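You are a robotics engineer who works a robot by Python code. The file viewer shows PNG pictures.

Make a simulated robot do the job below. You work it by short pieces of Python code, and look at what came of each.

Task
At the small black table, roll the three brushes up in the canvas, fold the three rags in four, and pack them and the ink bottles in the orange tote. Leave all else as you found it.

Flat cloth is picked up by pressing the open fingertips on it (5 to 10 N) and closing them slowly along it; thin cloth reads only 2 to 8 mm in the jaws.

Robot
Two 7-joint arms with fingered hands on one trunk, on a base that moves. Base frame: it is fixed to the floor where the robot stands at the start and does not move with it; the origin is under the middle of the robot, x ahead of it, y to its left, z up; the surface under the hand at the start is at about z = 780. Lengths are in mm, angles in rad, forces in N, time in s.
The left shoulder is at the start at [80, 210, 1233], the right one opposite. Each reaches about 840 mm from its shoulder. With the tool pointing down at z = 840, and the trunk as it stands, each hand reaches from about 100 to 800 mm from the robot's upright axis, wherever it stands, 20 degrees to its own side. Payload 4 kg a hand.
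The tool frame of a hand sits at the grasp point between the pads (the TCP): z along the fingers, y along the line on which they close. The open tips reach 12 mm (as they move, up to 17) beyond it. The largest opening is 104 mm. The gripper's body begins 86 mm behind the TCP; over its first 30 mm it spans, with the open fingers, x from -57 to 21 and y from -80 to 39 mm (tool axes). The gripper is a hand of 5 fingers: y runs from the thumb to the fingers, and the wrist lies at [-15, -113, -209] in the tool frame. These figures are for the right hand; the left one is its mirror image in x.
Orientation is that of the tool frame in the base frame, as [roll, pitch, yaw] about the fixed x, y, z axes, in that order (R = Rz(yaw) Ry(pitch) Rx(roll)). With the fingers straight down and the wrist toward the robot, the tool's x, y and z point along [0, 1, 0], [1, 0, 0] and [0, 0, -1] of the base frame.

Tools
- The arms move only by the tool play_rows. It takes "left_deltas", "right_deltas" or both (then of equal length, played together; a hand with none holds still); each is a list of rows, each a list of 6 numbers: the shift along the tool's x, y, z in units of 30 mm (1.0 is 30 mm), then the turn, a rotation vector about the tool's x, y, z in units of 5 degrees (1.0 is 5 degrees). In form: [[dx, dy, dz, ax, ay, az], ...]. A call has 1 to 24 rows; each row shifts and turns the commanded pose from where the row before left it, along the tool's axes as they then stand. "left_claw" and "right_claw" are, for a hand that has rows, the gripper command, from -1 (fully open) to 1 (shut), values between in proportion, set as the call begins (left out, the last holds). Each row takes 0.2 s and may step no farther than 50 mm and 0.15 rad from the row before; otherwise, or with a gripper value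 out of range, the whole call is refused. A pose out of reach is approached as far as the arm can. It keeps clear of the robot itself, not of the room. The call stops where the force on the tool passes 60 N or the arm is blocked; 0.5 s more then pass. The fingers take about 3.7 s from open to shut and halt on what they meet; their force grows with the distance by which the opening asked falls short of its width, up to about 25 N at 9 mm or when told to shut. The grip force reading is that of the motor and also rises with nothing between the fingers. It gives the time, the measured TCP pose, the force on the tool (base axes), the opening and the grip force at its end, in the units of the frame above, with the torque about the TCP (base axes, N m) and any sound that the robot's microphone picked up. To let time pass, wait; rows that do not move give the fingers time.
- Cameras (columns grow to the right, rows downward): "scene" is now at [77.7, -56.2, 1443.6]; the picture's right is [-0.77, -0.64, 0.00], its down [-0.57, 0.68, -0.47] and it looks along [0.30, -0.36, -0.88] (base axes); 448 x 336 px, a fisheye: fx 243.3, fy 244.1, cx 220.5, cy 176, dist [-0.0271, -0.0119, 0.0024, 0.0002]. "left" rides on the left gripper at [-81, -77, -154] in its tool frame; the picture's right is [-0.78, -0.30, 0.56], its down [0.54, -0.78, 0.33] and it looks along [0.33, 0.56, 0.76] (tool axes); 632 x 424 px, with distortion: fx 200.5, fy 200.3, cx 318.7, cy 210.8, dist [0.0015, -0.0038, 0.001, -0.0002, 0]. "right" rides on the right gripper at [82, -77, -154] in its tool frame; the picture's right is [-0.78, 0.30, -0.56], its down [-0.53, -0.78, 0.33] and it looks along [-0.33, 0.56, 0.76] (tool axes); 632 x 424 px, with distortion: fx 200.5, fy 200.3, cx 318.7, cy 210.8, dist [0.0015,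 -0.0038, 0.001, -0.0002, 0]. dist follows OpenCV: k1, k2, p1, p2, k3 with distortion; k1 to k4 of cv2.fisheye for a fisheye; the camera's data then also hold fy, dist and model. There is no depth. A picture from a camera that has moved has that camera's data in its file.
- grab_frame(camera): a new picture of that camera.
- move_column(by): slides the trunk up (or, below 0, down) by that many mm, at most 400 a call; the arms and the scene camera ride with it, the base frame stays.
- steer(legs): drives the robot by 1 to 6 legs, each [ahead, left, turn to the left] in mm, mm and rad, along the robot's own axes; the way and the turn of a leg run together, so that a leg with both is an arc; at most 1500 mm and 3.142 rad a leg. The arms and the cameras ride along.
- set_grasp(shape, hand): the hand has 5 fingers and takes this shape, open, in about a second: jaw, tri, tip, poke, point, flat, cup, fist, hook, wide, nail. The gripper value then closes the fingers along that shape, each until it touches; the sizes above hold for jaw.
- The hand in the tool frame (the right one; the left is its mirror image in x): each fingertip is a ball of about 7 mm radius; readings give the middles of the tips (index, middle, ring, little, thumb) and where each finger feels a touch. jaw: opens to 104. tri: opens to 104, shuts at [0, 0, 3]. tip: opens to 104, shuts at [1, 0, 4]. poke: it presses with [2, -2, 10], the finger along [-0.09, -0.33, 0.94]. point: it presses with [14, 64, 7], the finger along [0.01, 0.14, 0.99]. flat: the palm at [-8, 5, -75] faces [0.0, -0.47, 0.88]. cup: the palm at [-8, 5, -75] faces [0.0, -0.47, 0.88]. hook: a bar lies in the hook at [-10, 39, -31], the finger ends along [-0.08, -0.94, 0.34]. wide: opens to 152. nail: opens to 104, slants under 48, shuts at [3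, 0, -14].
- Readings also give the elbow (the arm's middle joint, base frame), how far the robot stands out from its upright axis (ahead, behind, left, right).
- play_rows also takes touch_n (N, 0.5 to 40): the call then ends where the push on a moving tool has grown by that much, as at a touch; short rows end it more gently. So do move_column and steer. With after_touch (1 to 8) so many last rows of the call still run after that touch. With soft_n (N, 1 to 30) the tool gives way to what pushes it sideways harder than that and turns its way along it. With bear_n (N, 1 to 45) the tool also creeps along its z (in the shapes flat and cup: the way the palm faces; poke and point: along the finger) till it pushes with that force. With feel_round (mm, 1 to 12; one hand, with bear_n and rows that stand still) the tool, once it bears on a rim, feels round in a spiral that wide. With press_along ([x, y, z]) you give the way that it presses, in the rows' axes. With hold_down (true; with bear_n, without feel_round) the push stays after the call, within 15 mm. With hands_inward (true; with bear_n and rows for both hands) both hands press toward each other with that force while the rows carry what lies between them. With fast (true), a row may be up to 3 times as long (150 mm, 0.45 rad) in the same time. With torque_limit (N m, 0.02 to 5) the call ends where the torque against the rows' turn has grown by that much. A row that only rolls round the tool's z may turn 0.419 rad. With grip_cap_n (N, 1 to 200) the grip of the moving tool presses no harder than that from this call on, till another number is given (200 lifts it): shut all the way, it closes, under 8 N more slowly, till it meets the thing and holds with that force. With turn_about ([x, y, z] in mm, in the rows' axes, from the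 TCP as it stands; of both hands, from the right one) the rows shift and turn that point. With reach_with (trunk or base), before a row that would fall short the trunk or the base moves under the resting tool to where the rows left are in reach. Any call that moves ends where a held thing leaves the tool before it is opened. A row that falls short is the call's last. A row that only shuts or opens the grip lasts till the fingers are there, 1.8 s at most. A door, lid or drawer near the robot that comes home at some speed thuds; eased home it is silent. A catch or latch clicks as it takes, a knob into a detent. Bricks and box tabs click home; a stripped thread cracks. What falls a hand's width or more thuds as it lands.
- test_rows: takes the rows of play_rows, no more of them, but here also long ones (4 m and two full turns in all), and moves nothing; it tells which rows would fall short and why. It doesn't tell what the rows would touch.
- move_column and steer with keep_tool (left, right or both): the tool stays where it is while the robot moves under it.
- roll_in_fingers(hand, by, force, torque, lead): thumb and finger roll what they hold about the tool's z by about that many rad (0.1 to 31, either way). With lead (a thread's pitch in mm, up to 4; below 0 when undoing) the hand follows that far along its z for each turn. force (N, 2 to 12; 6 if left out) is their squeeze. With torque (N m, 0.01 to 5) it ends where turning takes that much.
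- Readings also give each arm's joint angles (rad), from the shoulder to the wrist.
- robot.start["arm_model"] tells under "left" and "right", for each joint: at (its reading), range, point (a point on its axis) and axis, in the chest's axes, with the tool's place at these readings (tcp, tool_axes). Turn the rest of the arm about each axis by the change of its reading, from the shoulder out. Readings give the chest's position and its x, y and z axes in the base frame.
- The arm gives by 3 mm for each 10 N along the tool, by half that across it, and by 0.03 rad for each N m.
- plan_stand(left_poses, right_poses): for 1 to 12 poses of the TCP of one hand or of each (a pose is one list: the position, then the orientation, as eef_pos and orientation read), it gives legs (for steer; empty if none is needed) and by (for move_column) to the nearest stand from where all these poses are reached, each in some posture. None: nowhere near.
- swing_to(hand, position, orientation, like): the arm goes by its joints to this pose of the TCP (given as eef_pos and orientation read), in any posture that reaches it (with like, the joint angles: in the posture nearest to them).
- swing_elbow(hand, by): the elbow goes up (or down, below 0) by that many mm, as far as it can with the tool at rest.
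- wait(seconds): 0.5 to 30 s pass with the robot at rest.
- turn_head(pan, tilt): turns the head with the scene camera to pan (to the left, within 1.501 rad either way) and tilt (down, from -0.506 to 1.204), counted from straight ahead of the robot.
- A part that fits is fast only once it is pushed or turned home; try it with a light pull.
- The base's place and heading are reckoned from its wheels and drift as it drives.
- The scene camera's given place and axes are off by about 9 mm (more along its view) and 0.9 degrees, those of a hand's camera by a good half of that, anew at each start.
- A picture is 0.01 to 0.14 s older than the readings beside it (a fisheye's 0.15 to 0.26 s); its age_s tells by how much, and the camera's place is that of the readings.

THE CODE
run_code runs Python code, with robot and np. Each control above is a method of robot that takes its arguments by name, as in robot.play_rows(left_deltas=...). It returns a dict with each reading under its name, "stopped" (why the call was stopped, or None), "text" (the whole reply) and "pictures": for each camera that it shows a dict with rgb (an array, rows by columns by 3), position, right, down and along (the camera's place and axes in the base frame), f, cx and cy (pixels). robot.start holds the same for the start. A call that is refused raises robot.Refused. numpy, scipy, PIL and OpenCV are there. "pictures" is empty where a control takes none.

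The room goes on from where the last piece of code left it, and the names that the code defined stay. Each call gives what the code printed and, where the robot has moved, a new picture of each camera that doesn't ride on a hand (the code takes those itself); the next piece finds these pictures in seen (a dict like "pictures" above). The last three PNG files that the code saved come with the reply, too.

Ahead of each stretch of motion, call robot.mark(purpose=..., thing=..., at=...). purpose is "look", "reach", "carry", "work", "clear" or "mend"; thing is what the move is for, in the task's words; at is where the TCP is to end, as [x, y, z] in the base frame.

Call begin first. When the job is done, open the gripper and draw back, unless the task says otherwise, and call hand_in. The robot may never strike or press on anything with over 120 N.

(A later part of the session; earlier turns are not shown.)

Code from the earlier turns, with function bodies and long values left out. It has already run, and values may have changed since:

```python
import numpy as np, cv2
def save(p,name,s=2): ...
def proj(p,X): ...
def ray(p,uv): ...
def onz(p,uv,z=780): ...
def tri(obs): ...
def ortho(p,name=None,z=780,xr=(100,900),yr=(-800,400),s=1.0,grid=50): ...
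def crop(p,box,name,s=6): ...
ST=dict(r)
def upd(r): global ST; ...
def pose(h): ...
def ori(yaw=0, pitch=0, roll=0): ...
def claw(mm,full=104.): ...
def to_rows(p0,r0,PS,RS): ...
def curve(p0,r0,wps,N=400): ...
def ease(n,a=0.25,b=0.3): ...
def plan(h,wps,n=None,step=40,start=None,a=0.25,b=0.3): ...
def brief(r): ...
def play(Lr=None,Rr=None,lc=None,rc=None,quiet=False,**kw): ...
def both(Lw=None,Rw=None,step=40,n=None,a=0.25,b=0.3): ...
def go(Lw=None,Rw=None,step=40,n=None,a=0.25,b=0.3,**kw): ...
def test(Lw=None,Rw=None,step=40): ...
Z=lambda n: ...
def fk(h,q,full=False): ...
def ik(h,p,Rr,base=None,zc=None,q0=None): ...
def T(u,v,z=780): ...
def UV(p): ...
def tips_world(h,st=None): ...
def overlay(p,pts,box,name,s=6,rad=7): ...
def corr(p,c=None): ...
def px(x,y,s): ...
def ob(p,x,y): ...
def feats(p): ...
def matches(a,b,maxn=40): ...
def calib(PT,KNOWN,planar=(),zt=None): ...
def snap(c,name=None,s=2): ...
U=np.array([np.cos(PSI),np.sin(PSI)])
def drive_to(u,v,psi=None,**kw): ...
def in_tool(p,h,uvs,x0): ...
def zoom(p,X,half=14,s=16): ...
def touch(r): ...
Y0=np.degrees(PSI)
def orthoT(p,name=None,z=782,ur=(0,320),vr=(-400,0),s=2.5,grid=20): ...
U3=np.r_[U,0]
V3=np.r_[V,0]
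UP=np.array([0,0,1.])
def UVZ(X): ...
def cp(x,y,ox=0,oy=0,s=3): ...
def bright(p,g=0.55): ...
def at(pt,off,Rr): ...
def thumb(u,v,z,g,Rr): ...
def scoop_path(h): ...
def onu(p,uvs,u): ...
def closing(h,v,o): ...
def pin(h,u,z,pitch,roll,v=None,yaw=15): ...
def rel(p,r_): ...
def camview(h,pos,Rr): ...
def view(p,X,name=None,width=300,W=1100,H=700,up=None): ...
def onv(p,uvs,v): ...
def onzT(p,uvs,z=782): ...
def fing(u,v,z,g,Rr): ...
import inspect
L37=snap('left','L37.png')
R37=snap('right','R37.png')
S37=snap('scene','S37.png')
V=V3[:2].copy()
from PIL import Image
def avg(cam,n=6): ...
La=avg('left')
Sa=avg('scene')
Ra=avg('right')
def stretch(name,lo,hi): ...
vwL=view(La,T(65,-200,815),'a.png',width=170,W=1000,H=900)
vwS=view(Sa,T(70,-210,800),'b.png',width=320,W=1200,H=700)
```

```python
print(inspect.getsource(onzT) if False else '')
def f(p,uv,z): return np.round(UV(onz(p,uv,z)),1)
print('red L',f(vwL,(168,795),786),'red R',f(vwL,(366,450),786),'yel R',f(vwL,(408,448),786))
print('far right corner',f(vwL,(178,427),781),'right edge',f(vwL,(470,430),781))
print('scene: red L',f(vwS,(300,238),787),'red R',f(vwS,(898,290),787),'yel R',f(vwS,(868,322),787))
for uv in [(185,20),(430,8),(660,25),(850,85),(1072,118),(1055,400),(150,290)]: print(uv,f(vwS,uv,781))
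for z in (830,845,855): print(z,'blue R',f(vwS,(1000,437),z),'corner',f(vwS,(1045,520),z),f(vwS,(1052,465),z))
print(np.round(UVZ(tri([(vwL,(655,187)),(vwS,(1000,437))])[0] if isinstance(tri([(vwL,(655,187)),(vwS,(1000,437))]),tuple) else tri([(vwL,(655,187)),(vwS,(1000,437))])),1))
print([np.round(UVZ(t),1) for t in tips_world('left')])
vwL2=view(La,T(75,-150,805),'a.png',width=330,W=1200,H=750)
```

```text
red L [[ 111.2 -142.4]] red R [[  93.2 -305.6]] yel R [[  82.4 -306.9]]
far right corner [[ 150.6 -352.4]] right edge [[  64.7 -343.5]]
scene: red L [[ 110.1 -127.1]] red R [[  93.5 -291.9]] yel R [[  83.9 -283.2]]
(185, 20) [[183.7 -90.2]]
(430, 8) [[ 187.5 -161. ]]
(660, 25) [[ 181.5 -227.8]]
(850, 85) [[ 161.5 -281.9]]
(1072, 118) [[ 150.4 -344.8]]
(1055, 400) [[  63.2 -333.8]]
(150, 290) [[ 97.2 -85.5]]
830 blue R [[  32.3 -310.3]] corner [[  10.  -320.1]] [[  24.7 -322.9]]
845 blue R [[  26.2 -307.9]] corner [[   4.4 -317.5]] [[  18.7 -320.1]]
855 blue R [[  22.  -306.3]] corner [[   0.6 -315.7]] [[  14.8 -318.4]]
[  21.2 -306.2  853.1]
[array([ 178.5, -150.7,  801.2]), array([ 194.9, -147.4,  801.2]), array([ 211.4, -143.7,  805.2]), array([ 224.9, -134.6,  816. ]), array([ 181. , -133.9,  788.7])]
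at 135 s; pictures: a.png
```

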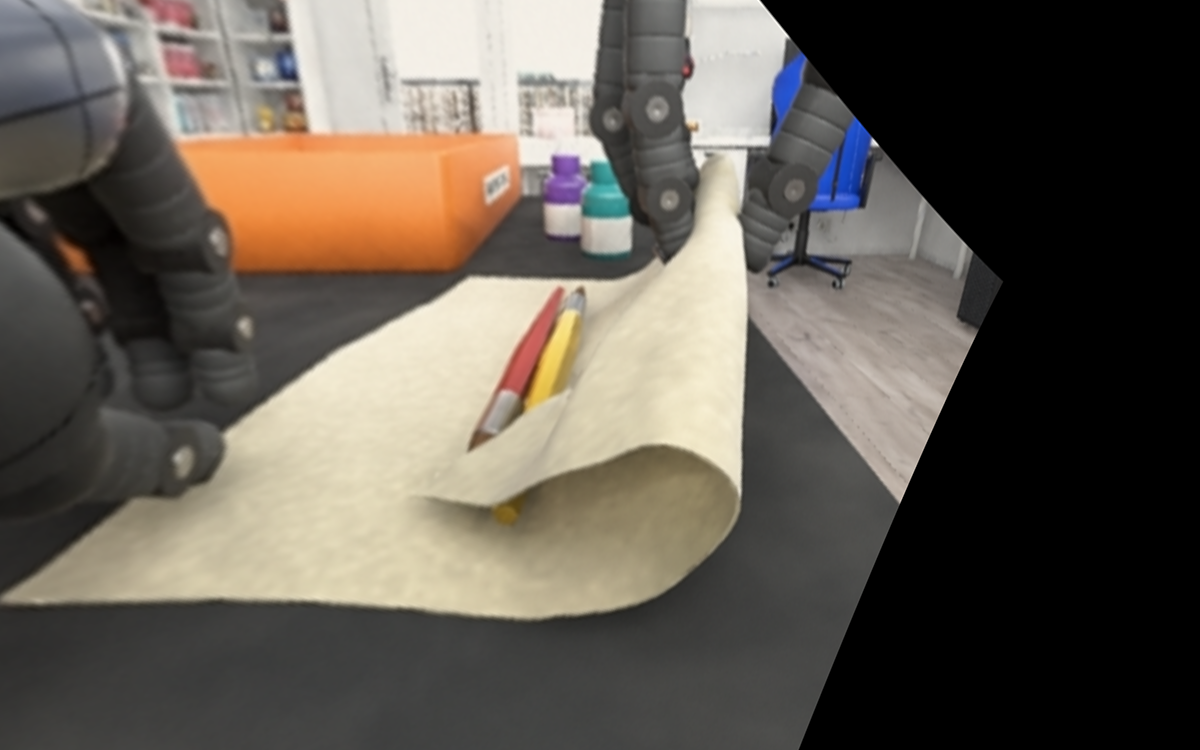

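```python
p,R=pose('right')
tw=tips_world('right')
offT=R.inv().apply(tw[4]-p); print(offT)
Rr=ori(Y0+8,8,8)
def atT(u,v,z,Rr): return T(u,v,z)-Rr.apply(offT)
pe=atT(121,-204,790.5,Rr)
print(UVZ(pe), [np.round(UVZ(pe+Rr.apply(R.inv().apply(t-p))),1) for t in tw])
Rw=[(T(85,-202,839),ori(Y0+4,7,4)),(atT(118,-204,818,Rr),Rr),(pe+UP*1.0,Rr)]
print(test(None,Rw))
robot.mark(purpose='work',thing='canvas with the brushes',at=[float(x) for x in pe])
r=go(None,Rw,n=11)
L38=avg('left',3); R38=avg('right',2); S38=avg('scene',3)
vwL=view(L38,T(95,-150,800),'a.png',width=260,W=1200,H=750)
vwR=view(R38,T(95,-160,790),'b.png',width=330)
orthoT(S38,'c.png',z=790,ur=(-20,260),vr=(-400,20),s=2.8)
print([np.round(UVZ(t),1) for t in tips_world('right')], ST['right_touch'])
```

```text
[  1.  -15.6   3.8]
[ 136.  -203.7  796.2] [array([ 144.8, -194.6,  793.3]), array([ 141.9, -213.1,  790. ]), array([ 141.1, -231.1,  791.4]), array([ 142.9, -247.4,  802.4]), array([ 121. , -204. ,  790.5])]
every row is in reach
right fingertips at the last pose, as now bent (base frame): [[513.0, -63.0, 794.0], [508.0, -81.0, 791.0], [506.0, -99.0, 792.0], [505.0, -115.0, 803.0], [489.0, -70.0, 791.0]]
{'stopped': None, 'text': 'every row is in reach\nright fingertips at the last pose, as now bent (base frame): [[513.0, -63.0, 794.0], [508.0, -81.0, 791.0], [506.0, -99.0, 792.0], [505.0, -115.0, 803.0], [489.0, -70.0, 791.0]]', 'every row is in reach': '', 'right fingertips at the last pose, as now bent (base frame)': [[513.0, -63.0, 794.0], [508.0, -81.0, 791.0], [506.0, -99.0, 792.0], [505.0, -115.0, 803.0], [489.0, -70.0, 791.0]], 'pictures': {}}
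t=138.0 stopped=None
 left [556.0, -11.8, 798.4] [2.48, -0.003, 0.07] F[-0.1, 0.7, 6.7] gap 4.5 gf 0.0 q[-0.002, 0.513, 0.346, 0.787, 1.121, -1.571, -1.878] el[265.0, 159.0, 962.0]
 right [503.1, -71.3, 796.7] [3.002, -0.143, 1.605] F[-0.1, 0.0, 1.1] gap 0.0 gf 3.1 q[-0.49, 0.059, -0.035, 1.62, -0.225, -0.913, 0.52] el[93.0, -241.0, 932.0]
  # left_touch: [-, -, -, -, [-2.1, -13.0, 12.6]]
  # right_touch: [[7.6, 4.0, 1.0], -, -, -, [0.3, -9.8, -1.2]]
  # right joints allow a turn about the tool's z of: [2.793, -3.491]
 base [33.2, -20.3, -0.099] chest z 1232.4
[array([ 143.8, -196.7,  793.9]), array([ 141.3, -213.2,  790.5]), array([ 140.5, -231.1,  791.8]), array([ 142.1, -247.5,  802.7]), array([ 120.5, -203.9,  791. ])] [[7.6, 4.0, 1.0], None, None, None, [0.3, -9.8, -1.2]]
at 138 s; pictures: scene, a.png, b.png, c.png
```

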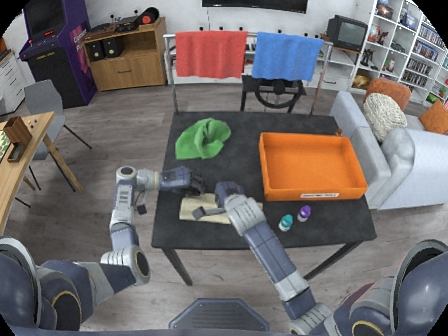

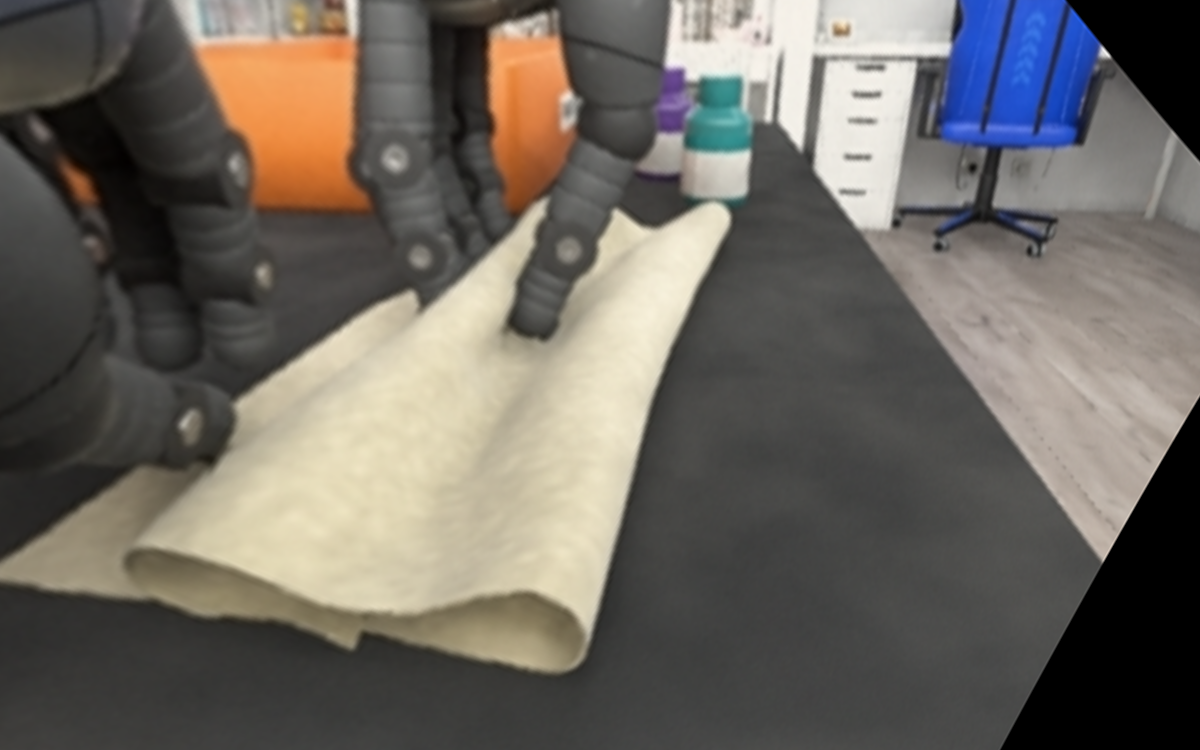

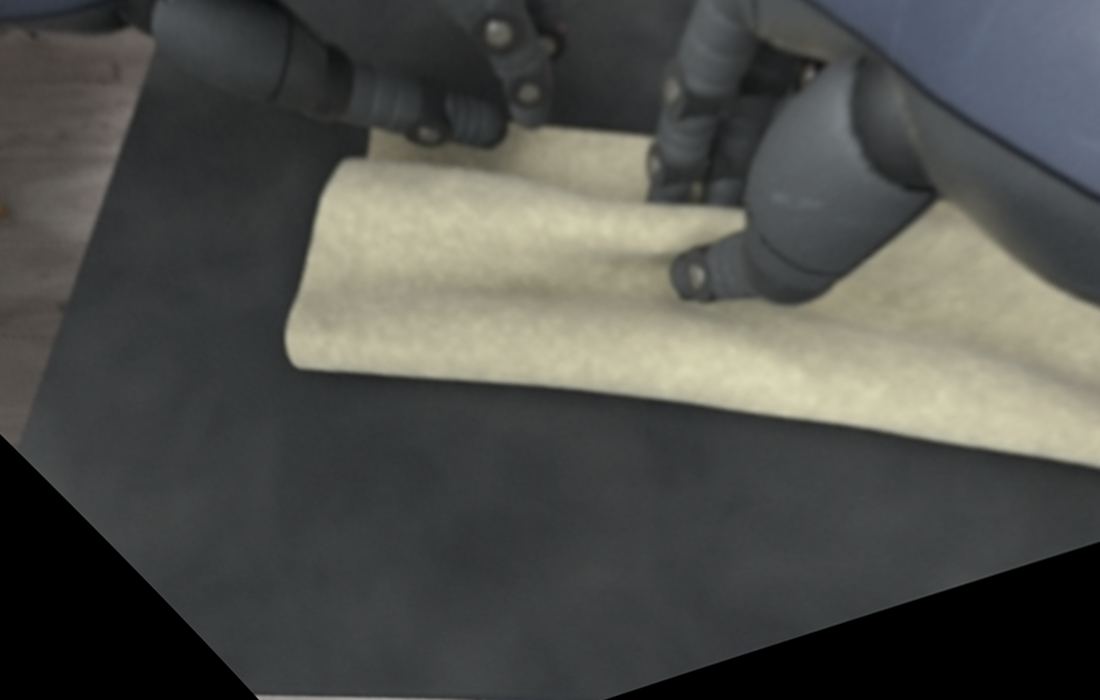

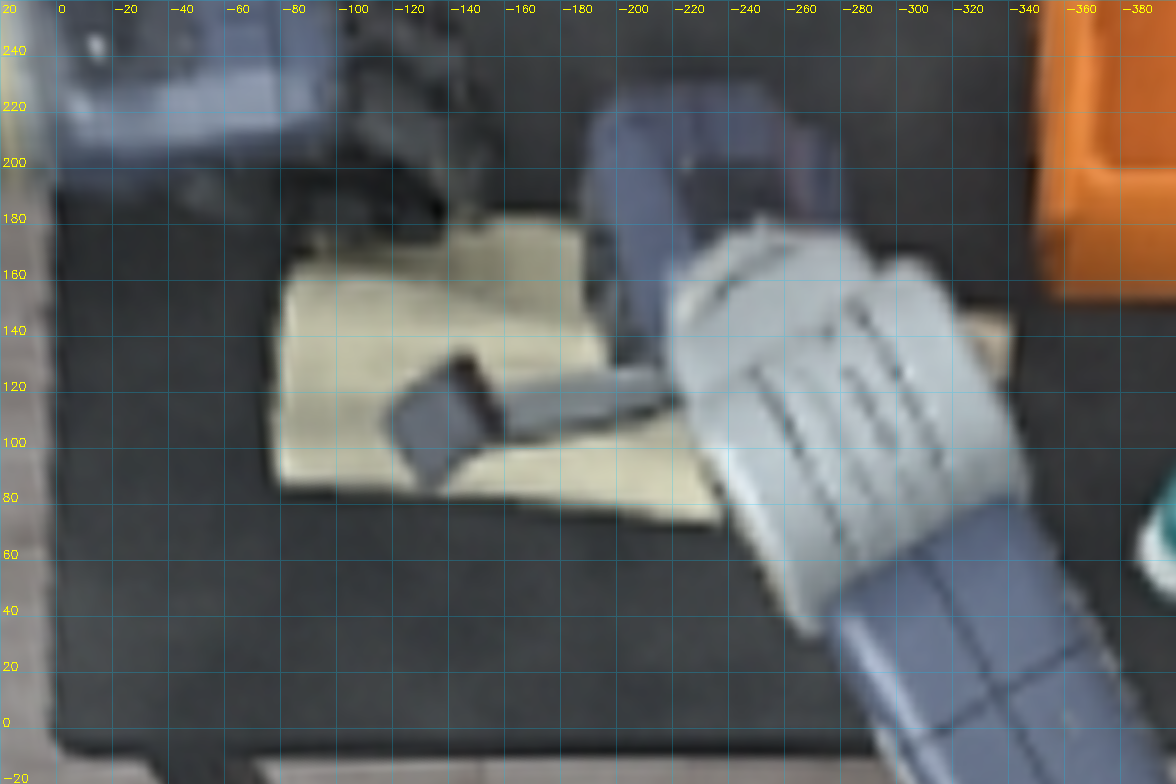

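```python
pe=atT(92,-205,790.0,Rr)
robot.mark(purpose='work',thing='canvas with the brushes',at=[float(x) for x in pe])
r=go(None,[(pe,Rr)],n=6,touch_n=8)
L39=avg('left',3); R39=avg('right',2); S39=avg('scene',3)
vwL=view(L39,T(95,-150,800),'a.png',width=260,W=1200,H=750)
vwR=view(R39,T(95,-160,790),'b.png',width=330)
orthoT(S39,'c.png',z=790,ur=(-20,260),vr=(-400,20),s=2.8)
print([np.round(UVZ(t),1) for t in tips_world('right')], ST['right_touch'])
```

```text
t=139.9 stopped=None
 left [556.1, -12.4, 798.2] [2.48, -0.003, 0.07] F[0.2, -0.1, 6.5] gap 7.2 gf 0.1 q[-0.002, 0.513, 0.346, 0.785, 1.122, -1.571, -1.88] el[265.0, 158.0, 962.0]
 right [475.7, -68.9, 796.2] [3.004, -0.138, 1.611] F[1.7, -0.5, 2.2] gap 0.0 gf 6.5 q[-0.513, -0.017, -0.059, 1.693, -0.265, -0.922, 0.567] el[72.0, -251.0, 933.0]
  # left_touch: [-, -, -, -, [-2.7, -13.6, 11.6]]
  # right_touch: [[8.3, 5.0, 1.7], [-9.8, -0.9, 0.6], -, -, [1.5, -9.1, -1.3]]
  # right joints allow a turn about the tool's z of: [2.967, -3.665]
 base [33.2, -20.3, -0.099] chest z 1232.4
[array([ 117.3, -196.3,  793.2]), array([ 114.6, -215. ,  790.8]), array([ 113.1, -231.5,  791.4]), array([ 114.9, -247.7,  802.4]), array([  95. , -204. ,  790.5])] [[8.3, 5.0, 1.7], [-9.8, -0.9, 0.6], None, None, [1.5, -9.1, -1.3]]
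at 140 s; pictures: scene, a.png, b.png, c.png
```

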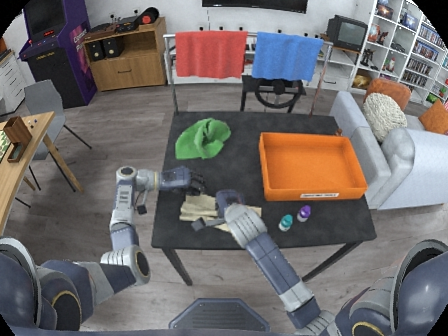

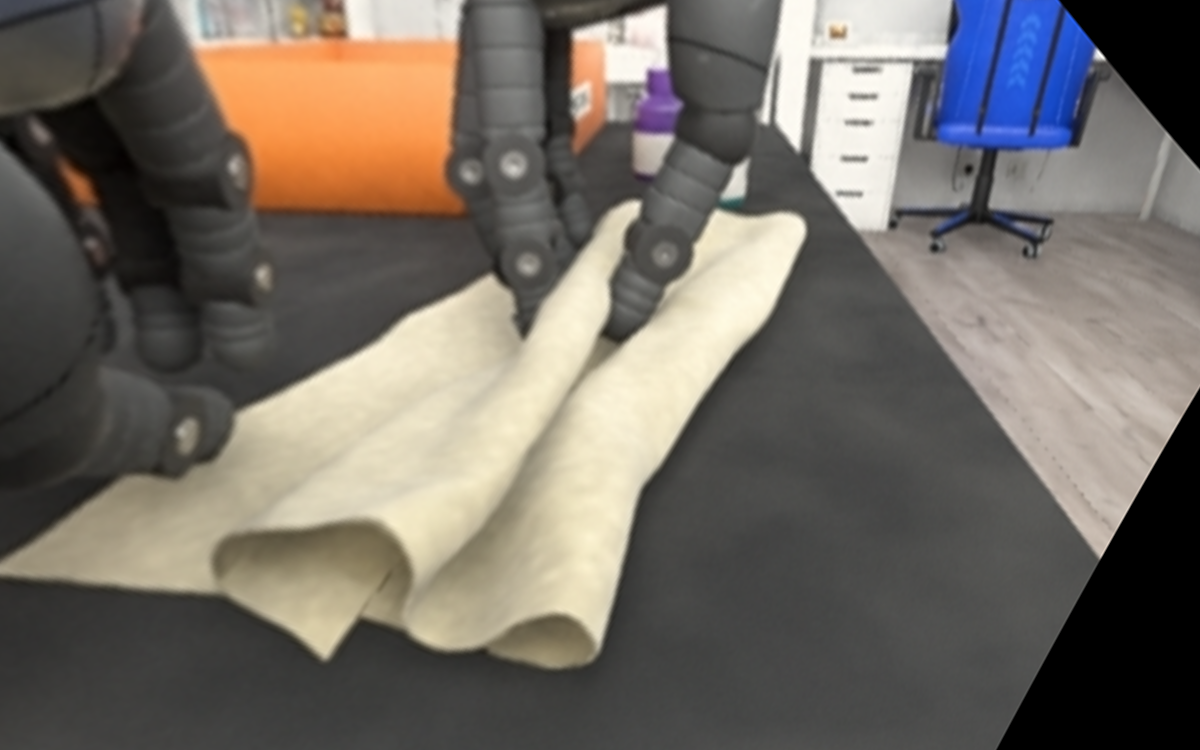

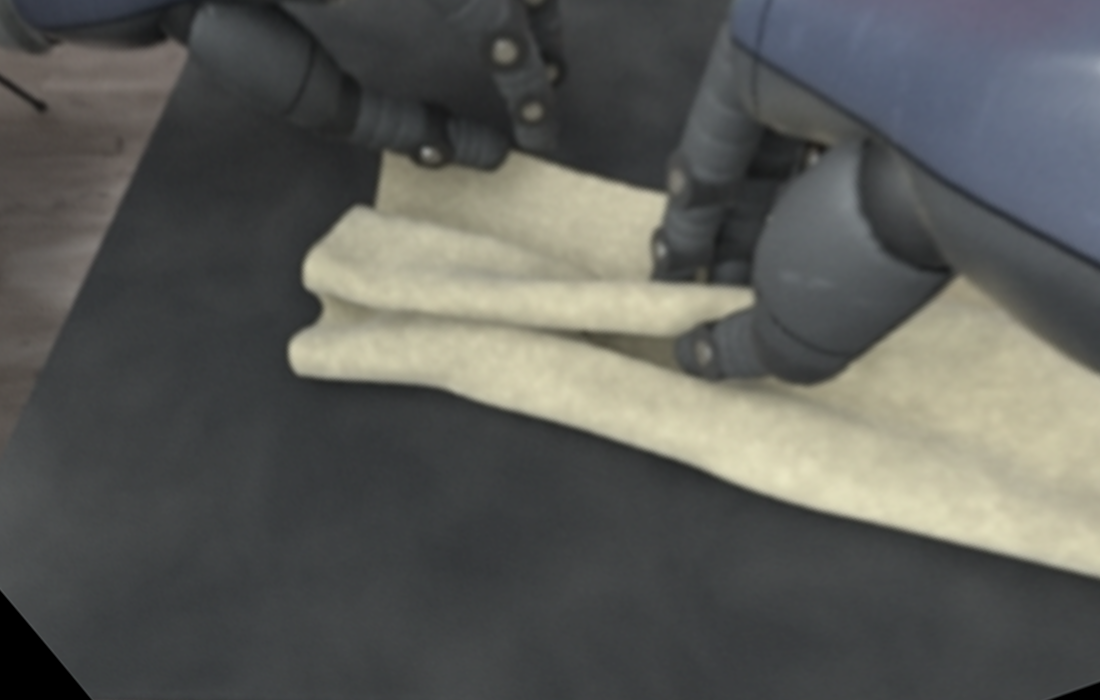

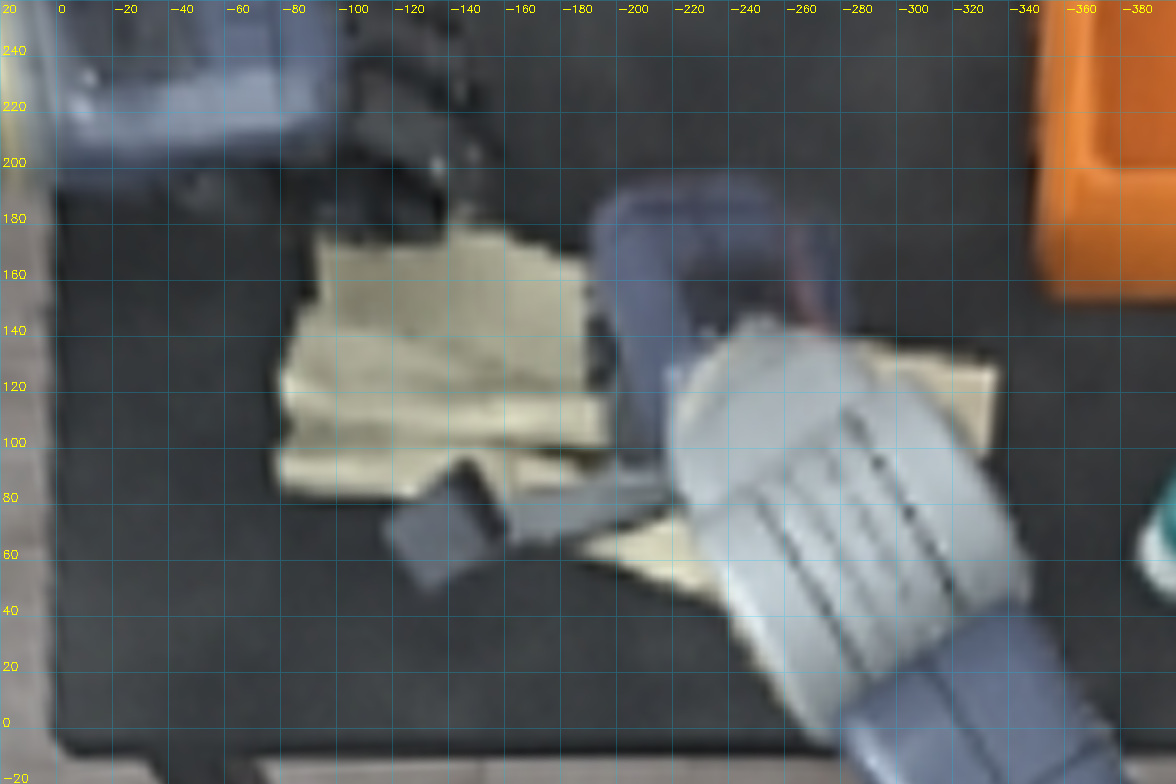

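```python
pl,Rl=pose('left'); pr,Rr0=pose('right')
Lw=[(pl+U3*30+V3*22,None)]
Rw=[(pr-UP*1.5+U3*4+V3*1,None),(pr-UP*1.5+U3*61+V3*22,None)]
print(test(Lw,Rw)['text'][:200])
robot.mark(purpose='mend',thing='canvas',at=[float(x) for x in Rw[-1][0]])
r=go(Lw,Rw,n=9)
L40=avg('left',3); R40=avg('right',2); S40=avg('scene',3)
vwL=view(L40,T(135,-130,800),'a.png',width=280,W=1200,H=750)
vwR=view(R40,T(135,-140,790),'b.png',width=330)
orthoT(S40,'c.png',z=783,ur=(-20,260),vr=(-400,20),s=2.8)
print([np.round(UVZ(t),1) for t in tips_world('right')], ST['right_touch'])
```

```text
every row is in reach
left fingertips at the last pose, as now bent (base frame): [[583.0, -4.0, 797.0], [599.0, -3.0, 797.0], [616.0, 0.0, 801.0], [631.0, 7.0, 811.0], [587.0, 14.0, 785.0]]
right fingertips at the last pose, as now bent (base frame): [[548.0, -45.0, 791.0], [543.0, -63.0, 788.0], [540.0, -81.0, 790.0], [540.0, -98.0, 800.0], [525.0, -51.0, 789.0]]
every row is in reach
left fingertips at the last pose, as now bent (base frame): [[583.0, -4.0, 797.0], [599.0, -3.0, 797.0], [616.0, 0.0, 801.0], [631.0, 7.0, 811.0], [587.0, 14.0, 785.0]]
right fin
t=142.6 stopped=None
 left [587.2, 7.1, 797.4] [2.48, -0.003, 0.068] F[-2.8, -0.3, 6.2] gap 7.3 gf 0.1 q[0.093, 0.661, 0.33, 0.557, 1.072, -1.573, -1.962] el[305.0, 171.0, 984.0]
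 right [537.8, -53.5, 796.0] [3.006, -0.135, 1.612] F[-2.2, 0.4, 4.9] gap 0.0 gf 7.4 q[-0.49, 0.194, -0.047, 1.478, -0.225, -0.911, 0.522] el[130.0, -226.0, 934.0]
  # left_touch: [-, -, -, -, [-3.0, -13.2, 11.3]]
  # right_touch: [[6.8, 1.0, 0.6], -, -, -, [1.2, -12.4, -1.2]]
  # left joints allow a turn about the tool's z of: [0.349, -4.189]
  # right joints allow a turn about the tool's z of: [2.618, -3.316]
 base [33.2, -20.3, -0.099] chest z 1232.4
[array([ 173.6, -174.9,  792.6]), array([ 173. , -192.3,  790.3]), array([ 173.4, -209.9,  791.3]), array([ 175.2, -226.2,  802.3]), array([ 153.6, -183.4,  789.3])] [[6.8, 1.0, 0.6], None, None, None, [1.2, -12.4, -1.2]]
at 143 s; pictures: scene, a.png, b.png, c.png
```

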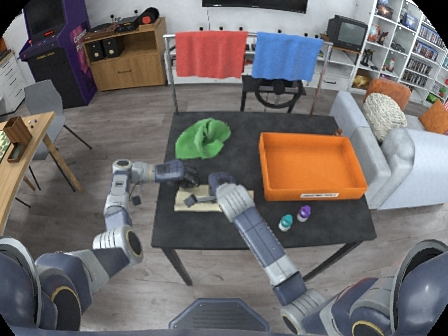

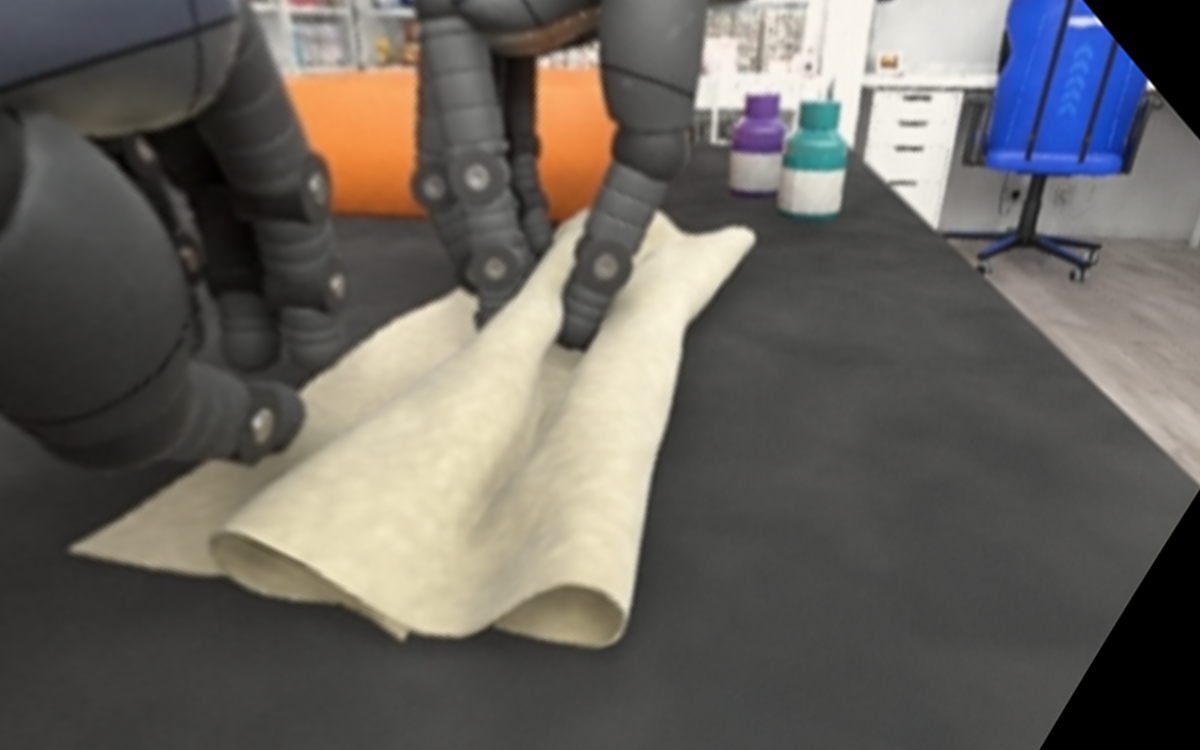

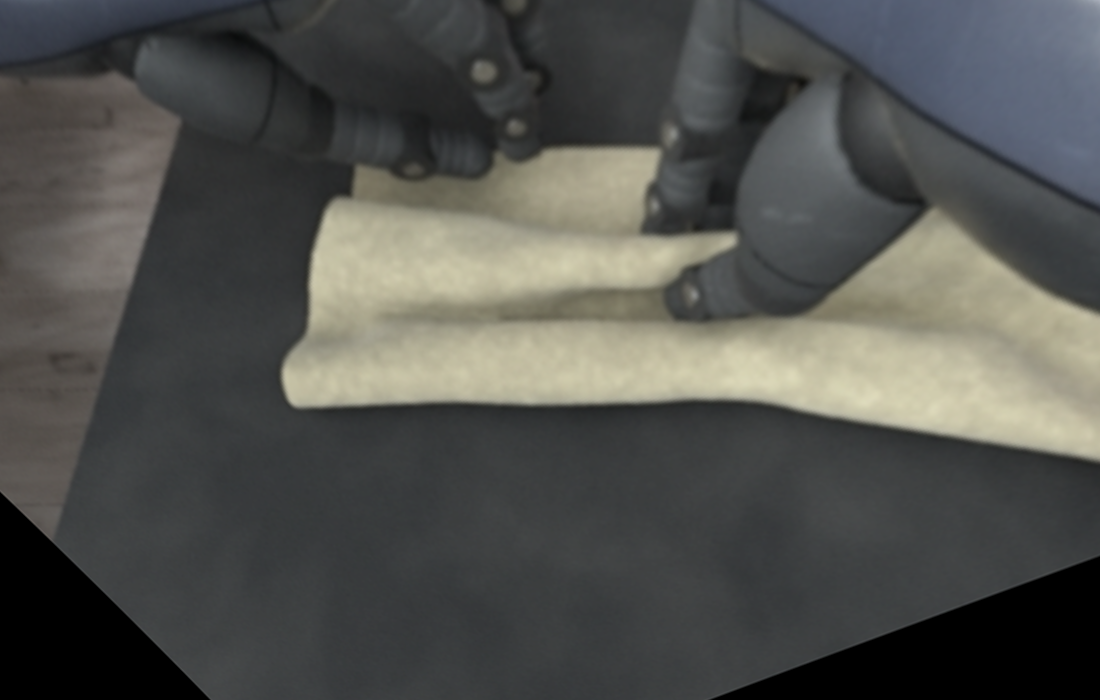

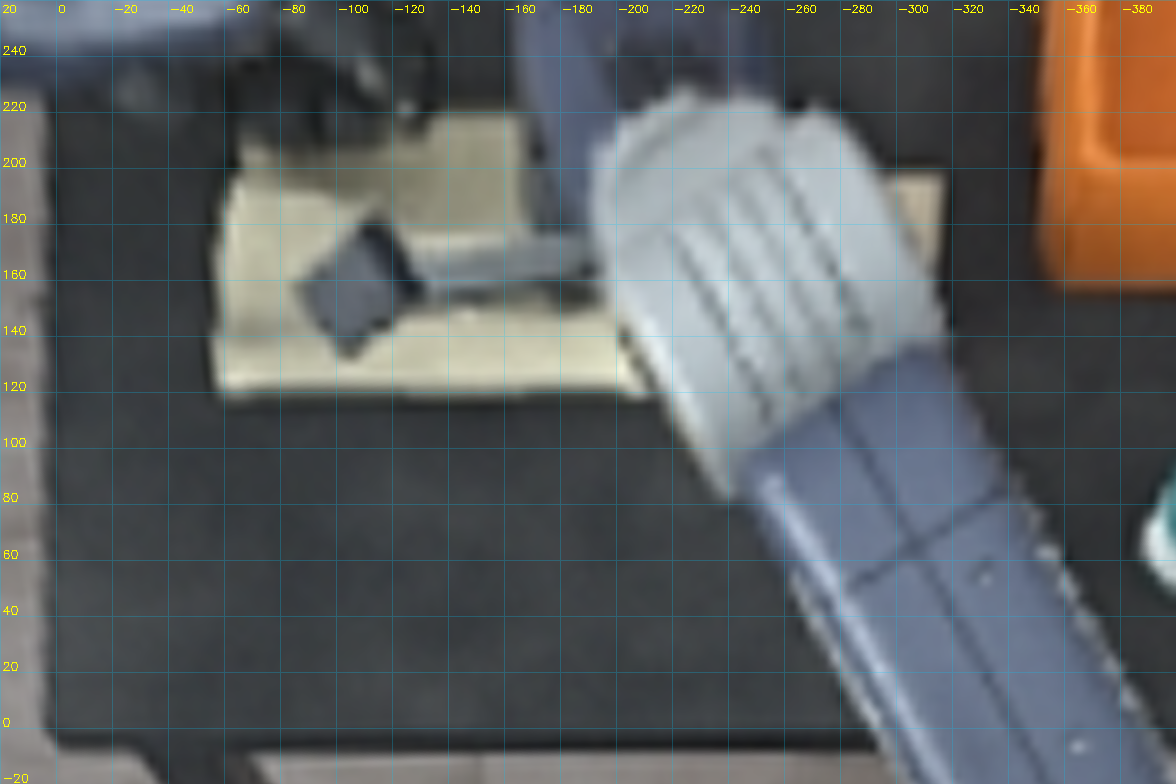

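```python
Rr=ori(Y0+6,8,6)
Rw=[(T(155,-183,818),None),(T(105,-181,832),Rr),(T(68,-178,818),Rr),(T(57,-177,796.5),Rr)]
print(test(None,Rw)['text'][:60])
robot.mark(purpose='mend',thing='blue brush in the canvas',at=[float(x) for x in Rw[-1][0]])
r=go(None,Rw,n=12)
L41=avg('left',3); R41=avg('right',2); S41=avg('scene',3)
vwL=view(L41,T(85,-130,800),'a.png',width=280,W=1200,H=750)
vwR=view(R41,T(85,-140,790),'b.png',width=330)
orthoT(S41,'c.png',z=783,ur=(-20,260),vr=(-400,20),s=2.8)
print([np.round(UVZ(t),1) for t in tips_world('right')], ST['right_touch'])
```

```text
every row is in reach
right fingertips at the last pose, as now bent (base frame): [[434.0, -30.0, 791.0], [430.0, -47.0, 788.0], [429.0, -64.0, 790.0], [428.0, -81.0, 802.0], [412.0, -35.0, 787.0]]
every row is in reach
right fingertips at the last pose, as 
t=145.5 stopped=None
 left [587.8, 7.0, 798.1] [2.48, -0.004, 0.07] F[-2.3, 0.0, 8.8] gap 6.2 gf 0.1 q[0.093, 0.661, 0.33, 0.557, 1.072, -1.573, -1.96] el[305.0, 171.0, 984.0]
 right [427.8, -36.7, 796.0] [2.999, -0.112, 1.578] F[0.7, -0.7, 5.2] gap 0.0 gf 4.8 q[-0.628, -0.08, -0.173, 1.747, -0.494, -1.018, 0.855] el[58.0, -265.0, 935.0]
  # left_touch: [-, -, -, -, [-3.2, -12.7, 11.6]]
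  # right_touch: [[6.6, 0.9, -1.2], -, -, -, [-1.9, -16.3, 5.4]]
  # right joints allow a turn about the tool's z of: [2.967, -4.363]
 base [33.2, -20.3, -0.099] chest z 1232.5
[array([  62.1, -169.2,  792.6]), array([  61.2, -188. ,  790.3]), array([  61.3, -204.5,  791.9]), array([  62.5, -220.5,  803.3]), array([  40.8, -177.4,  788.6])] [[6.6, 0.9, -1.2], None, None, None, [-1.9, -16.3, 5.4]]
at 146 s; pictures: scene, a.png, b.png, c.png
```

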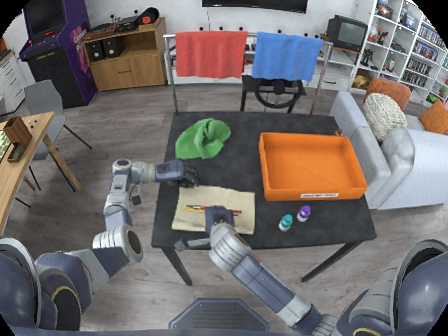

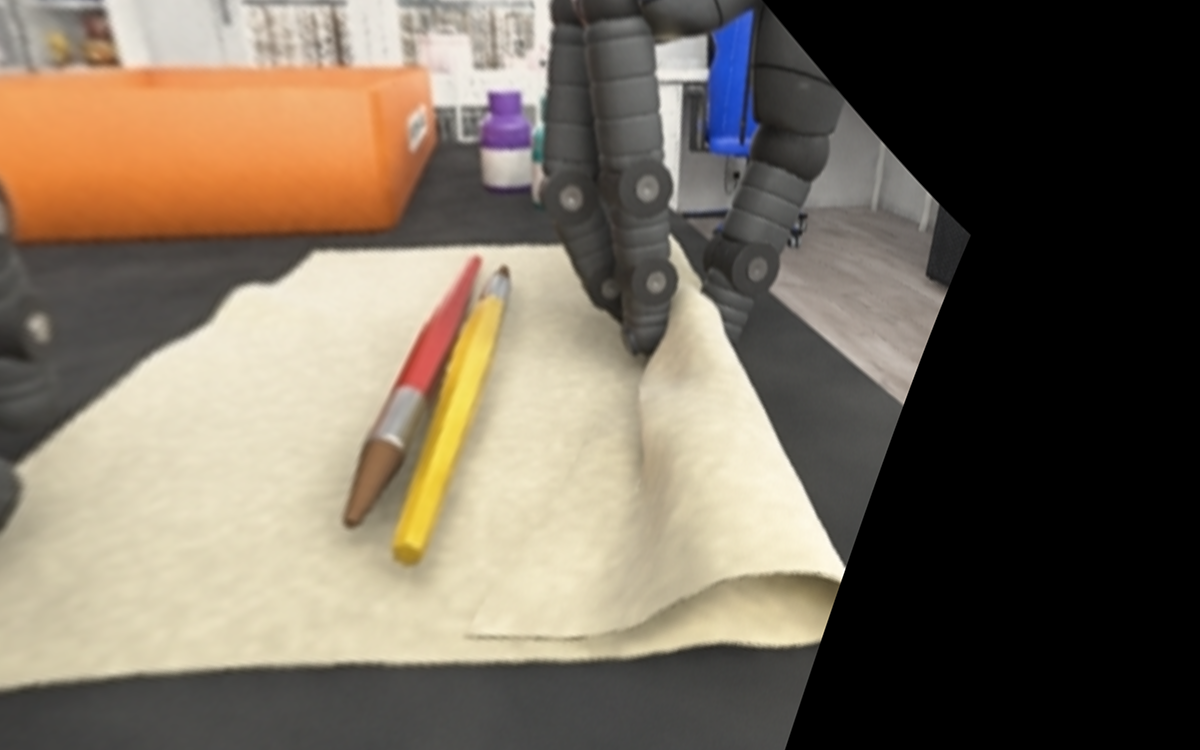

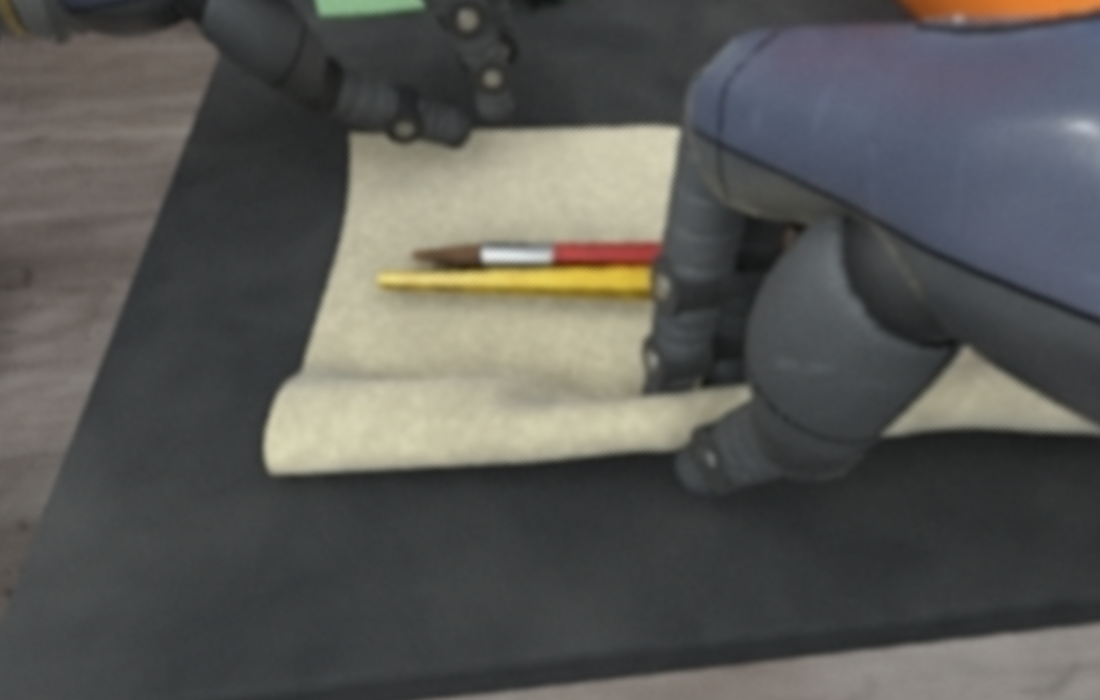

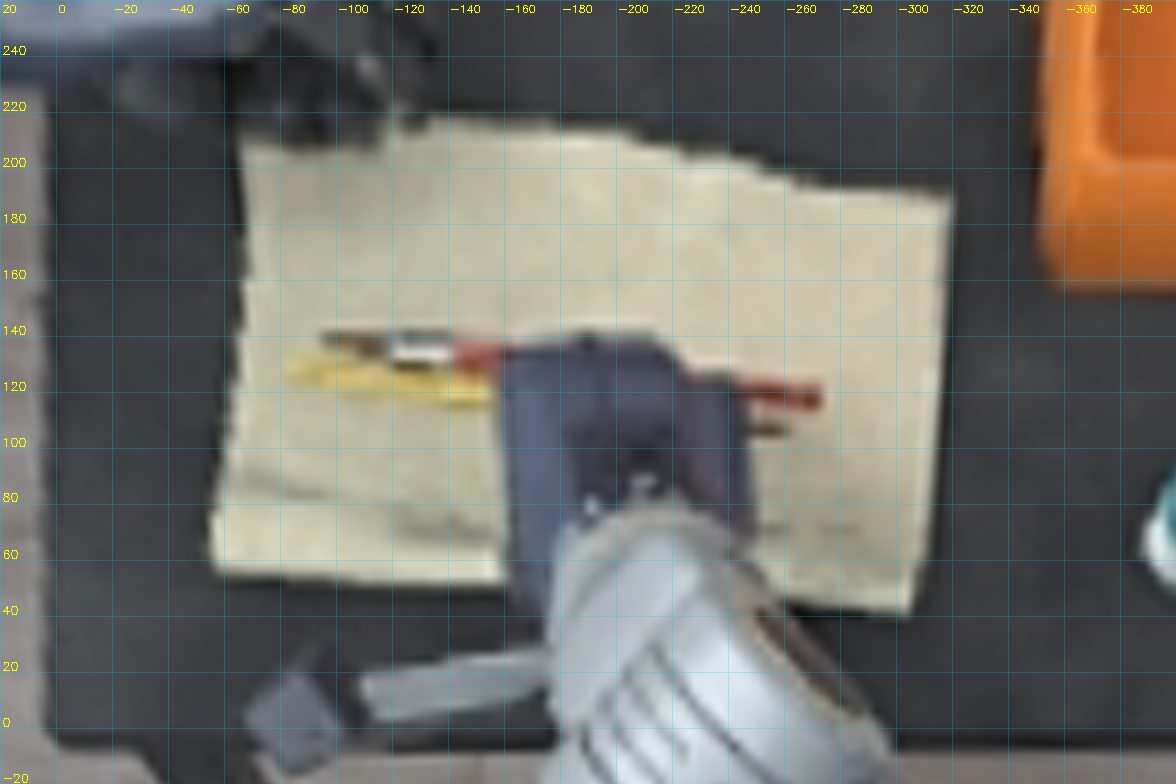

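```python
robot.mark(purpose='mend',thing='canvas flap',at=[float(x) for x in T(57,-177,812)])
pr,Rr0=pose('right')
Rw=[(pr+UP*1.5,None),(pr+UP*3,None),(pr+UP*16+U3*1,None)]
r=go(None,Rw,n=6,rc=claw(26))
L42=avg('left',3); R42=avg('right',2); S42=avg('scene',3)
vwL=view(L42,T(75,-130,800),'a.png',width=280,W=1200,H=750)
vwR=view(R42,T(85,-140,790),'b.png',width=330)
orthoT(S42,'c.png',z=783,ur=(-20,260),vr=(-400,20),s=2.8)
print([np.round(UVZ(t),1) for t in tips_world('right')], ST['right_touch'])
```

```text
t=147.5 stopped=None
 left [588.0, 6.9, 797.8] [2.48, -0.004, 0.07] F[-2.1, -0.4, 7.8] gap 7.4 gf 0.1 q[0.093, 0.661, 0.33, 0.557, 1.072, -1.573, -1.96] el[305.0, 171.0, 984.0]
 right [428.6, -36.8, 810.2] [3.001, -0.111, 1.576] F[-0.1, -0.1, -2.9] gap 25.6 gf 0.1 q[-0.627, -0.068, -0.175, 1.787, -0.478, -1.065, 0.829] el[61.0, -263.0, 935.0]
  # left_touch: [-, -, -, -, [-4.2, -13.2, 12.3]]
  # right joints allow a turn about the tool's z of: [2.967, -4.363]
 base [33.2, -20.3, -0.099] chest z 1232.4
[array([  77. , -169.2,  809.1]), array([  79.7, -186.1,  807.8]), array([  81.6, -203. ,  810.4]), array([  83.6, -219.5,  820.5]), array([  35.8, -178.1,  803.7])] [[6.6, 0.9, -1.2], None, None, None, [-1.9, -16.3, 5.4]]
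at 148 s; pictures: scene, a.png, b.png, c.png
```

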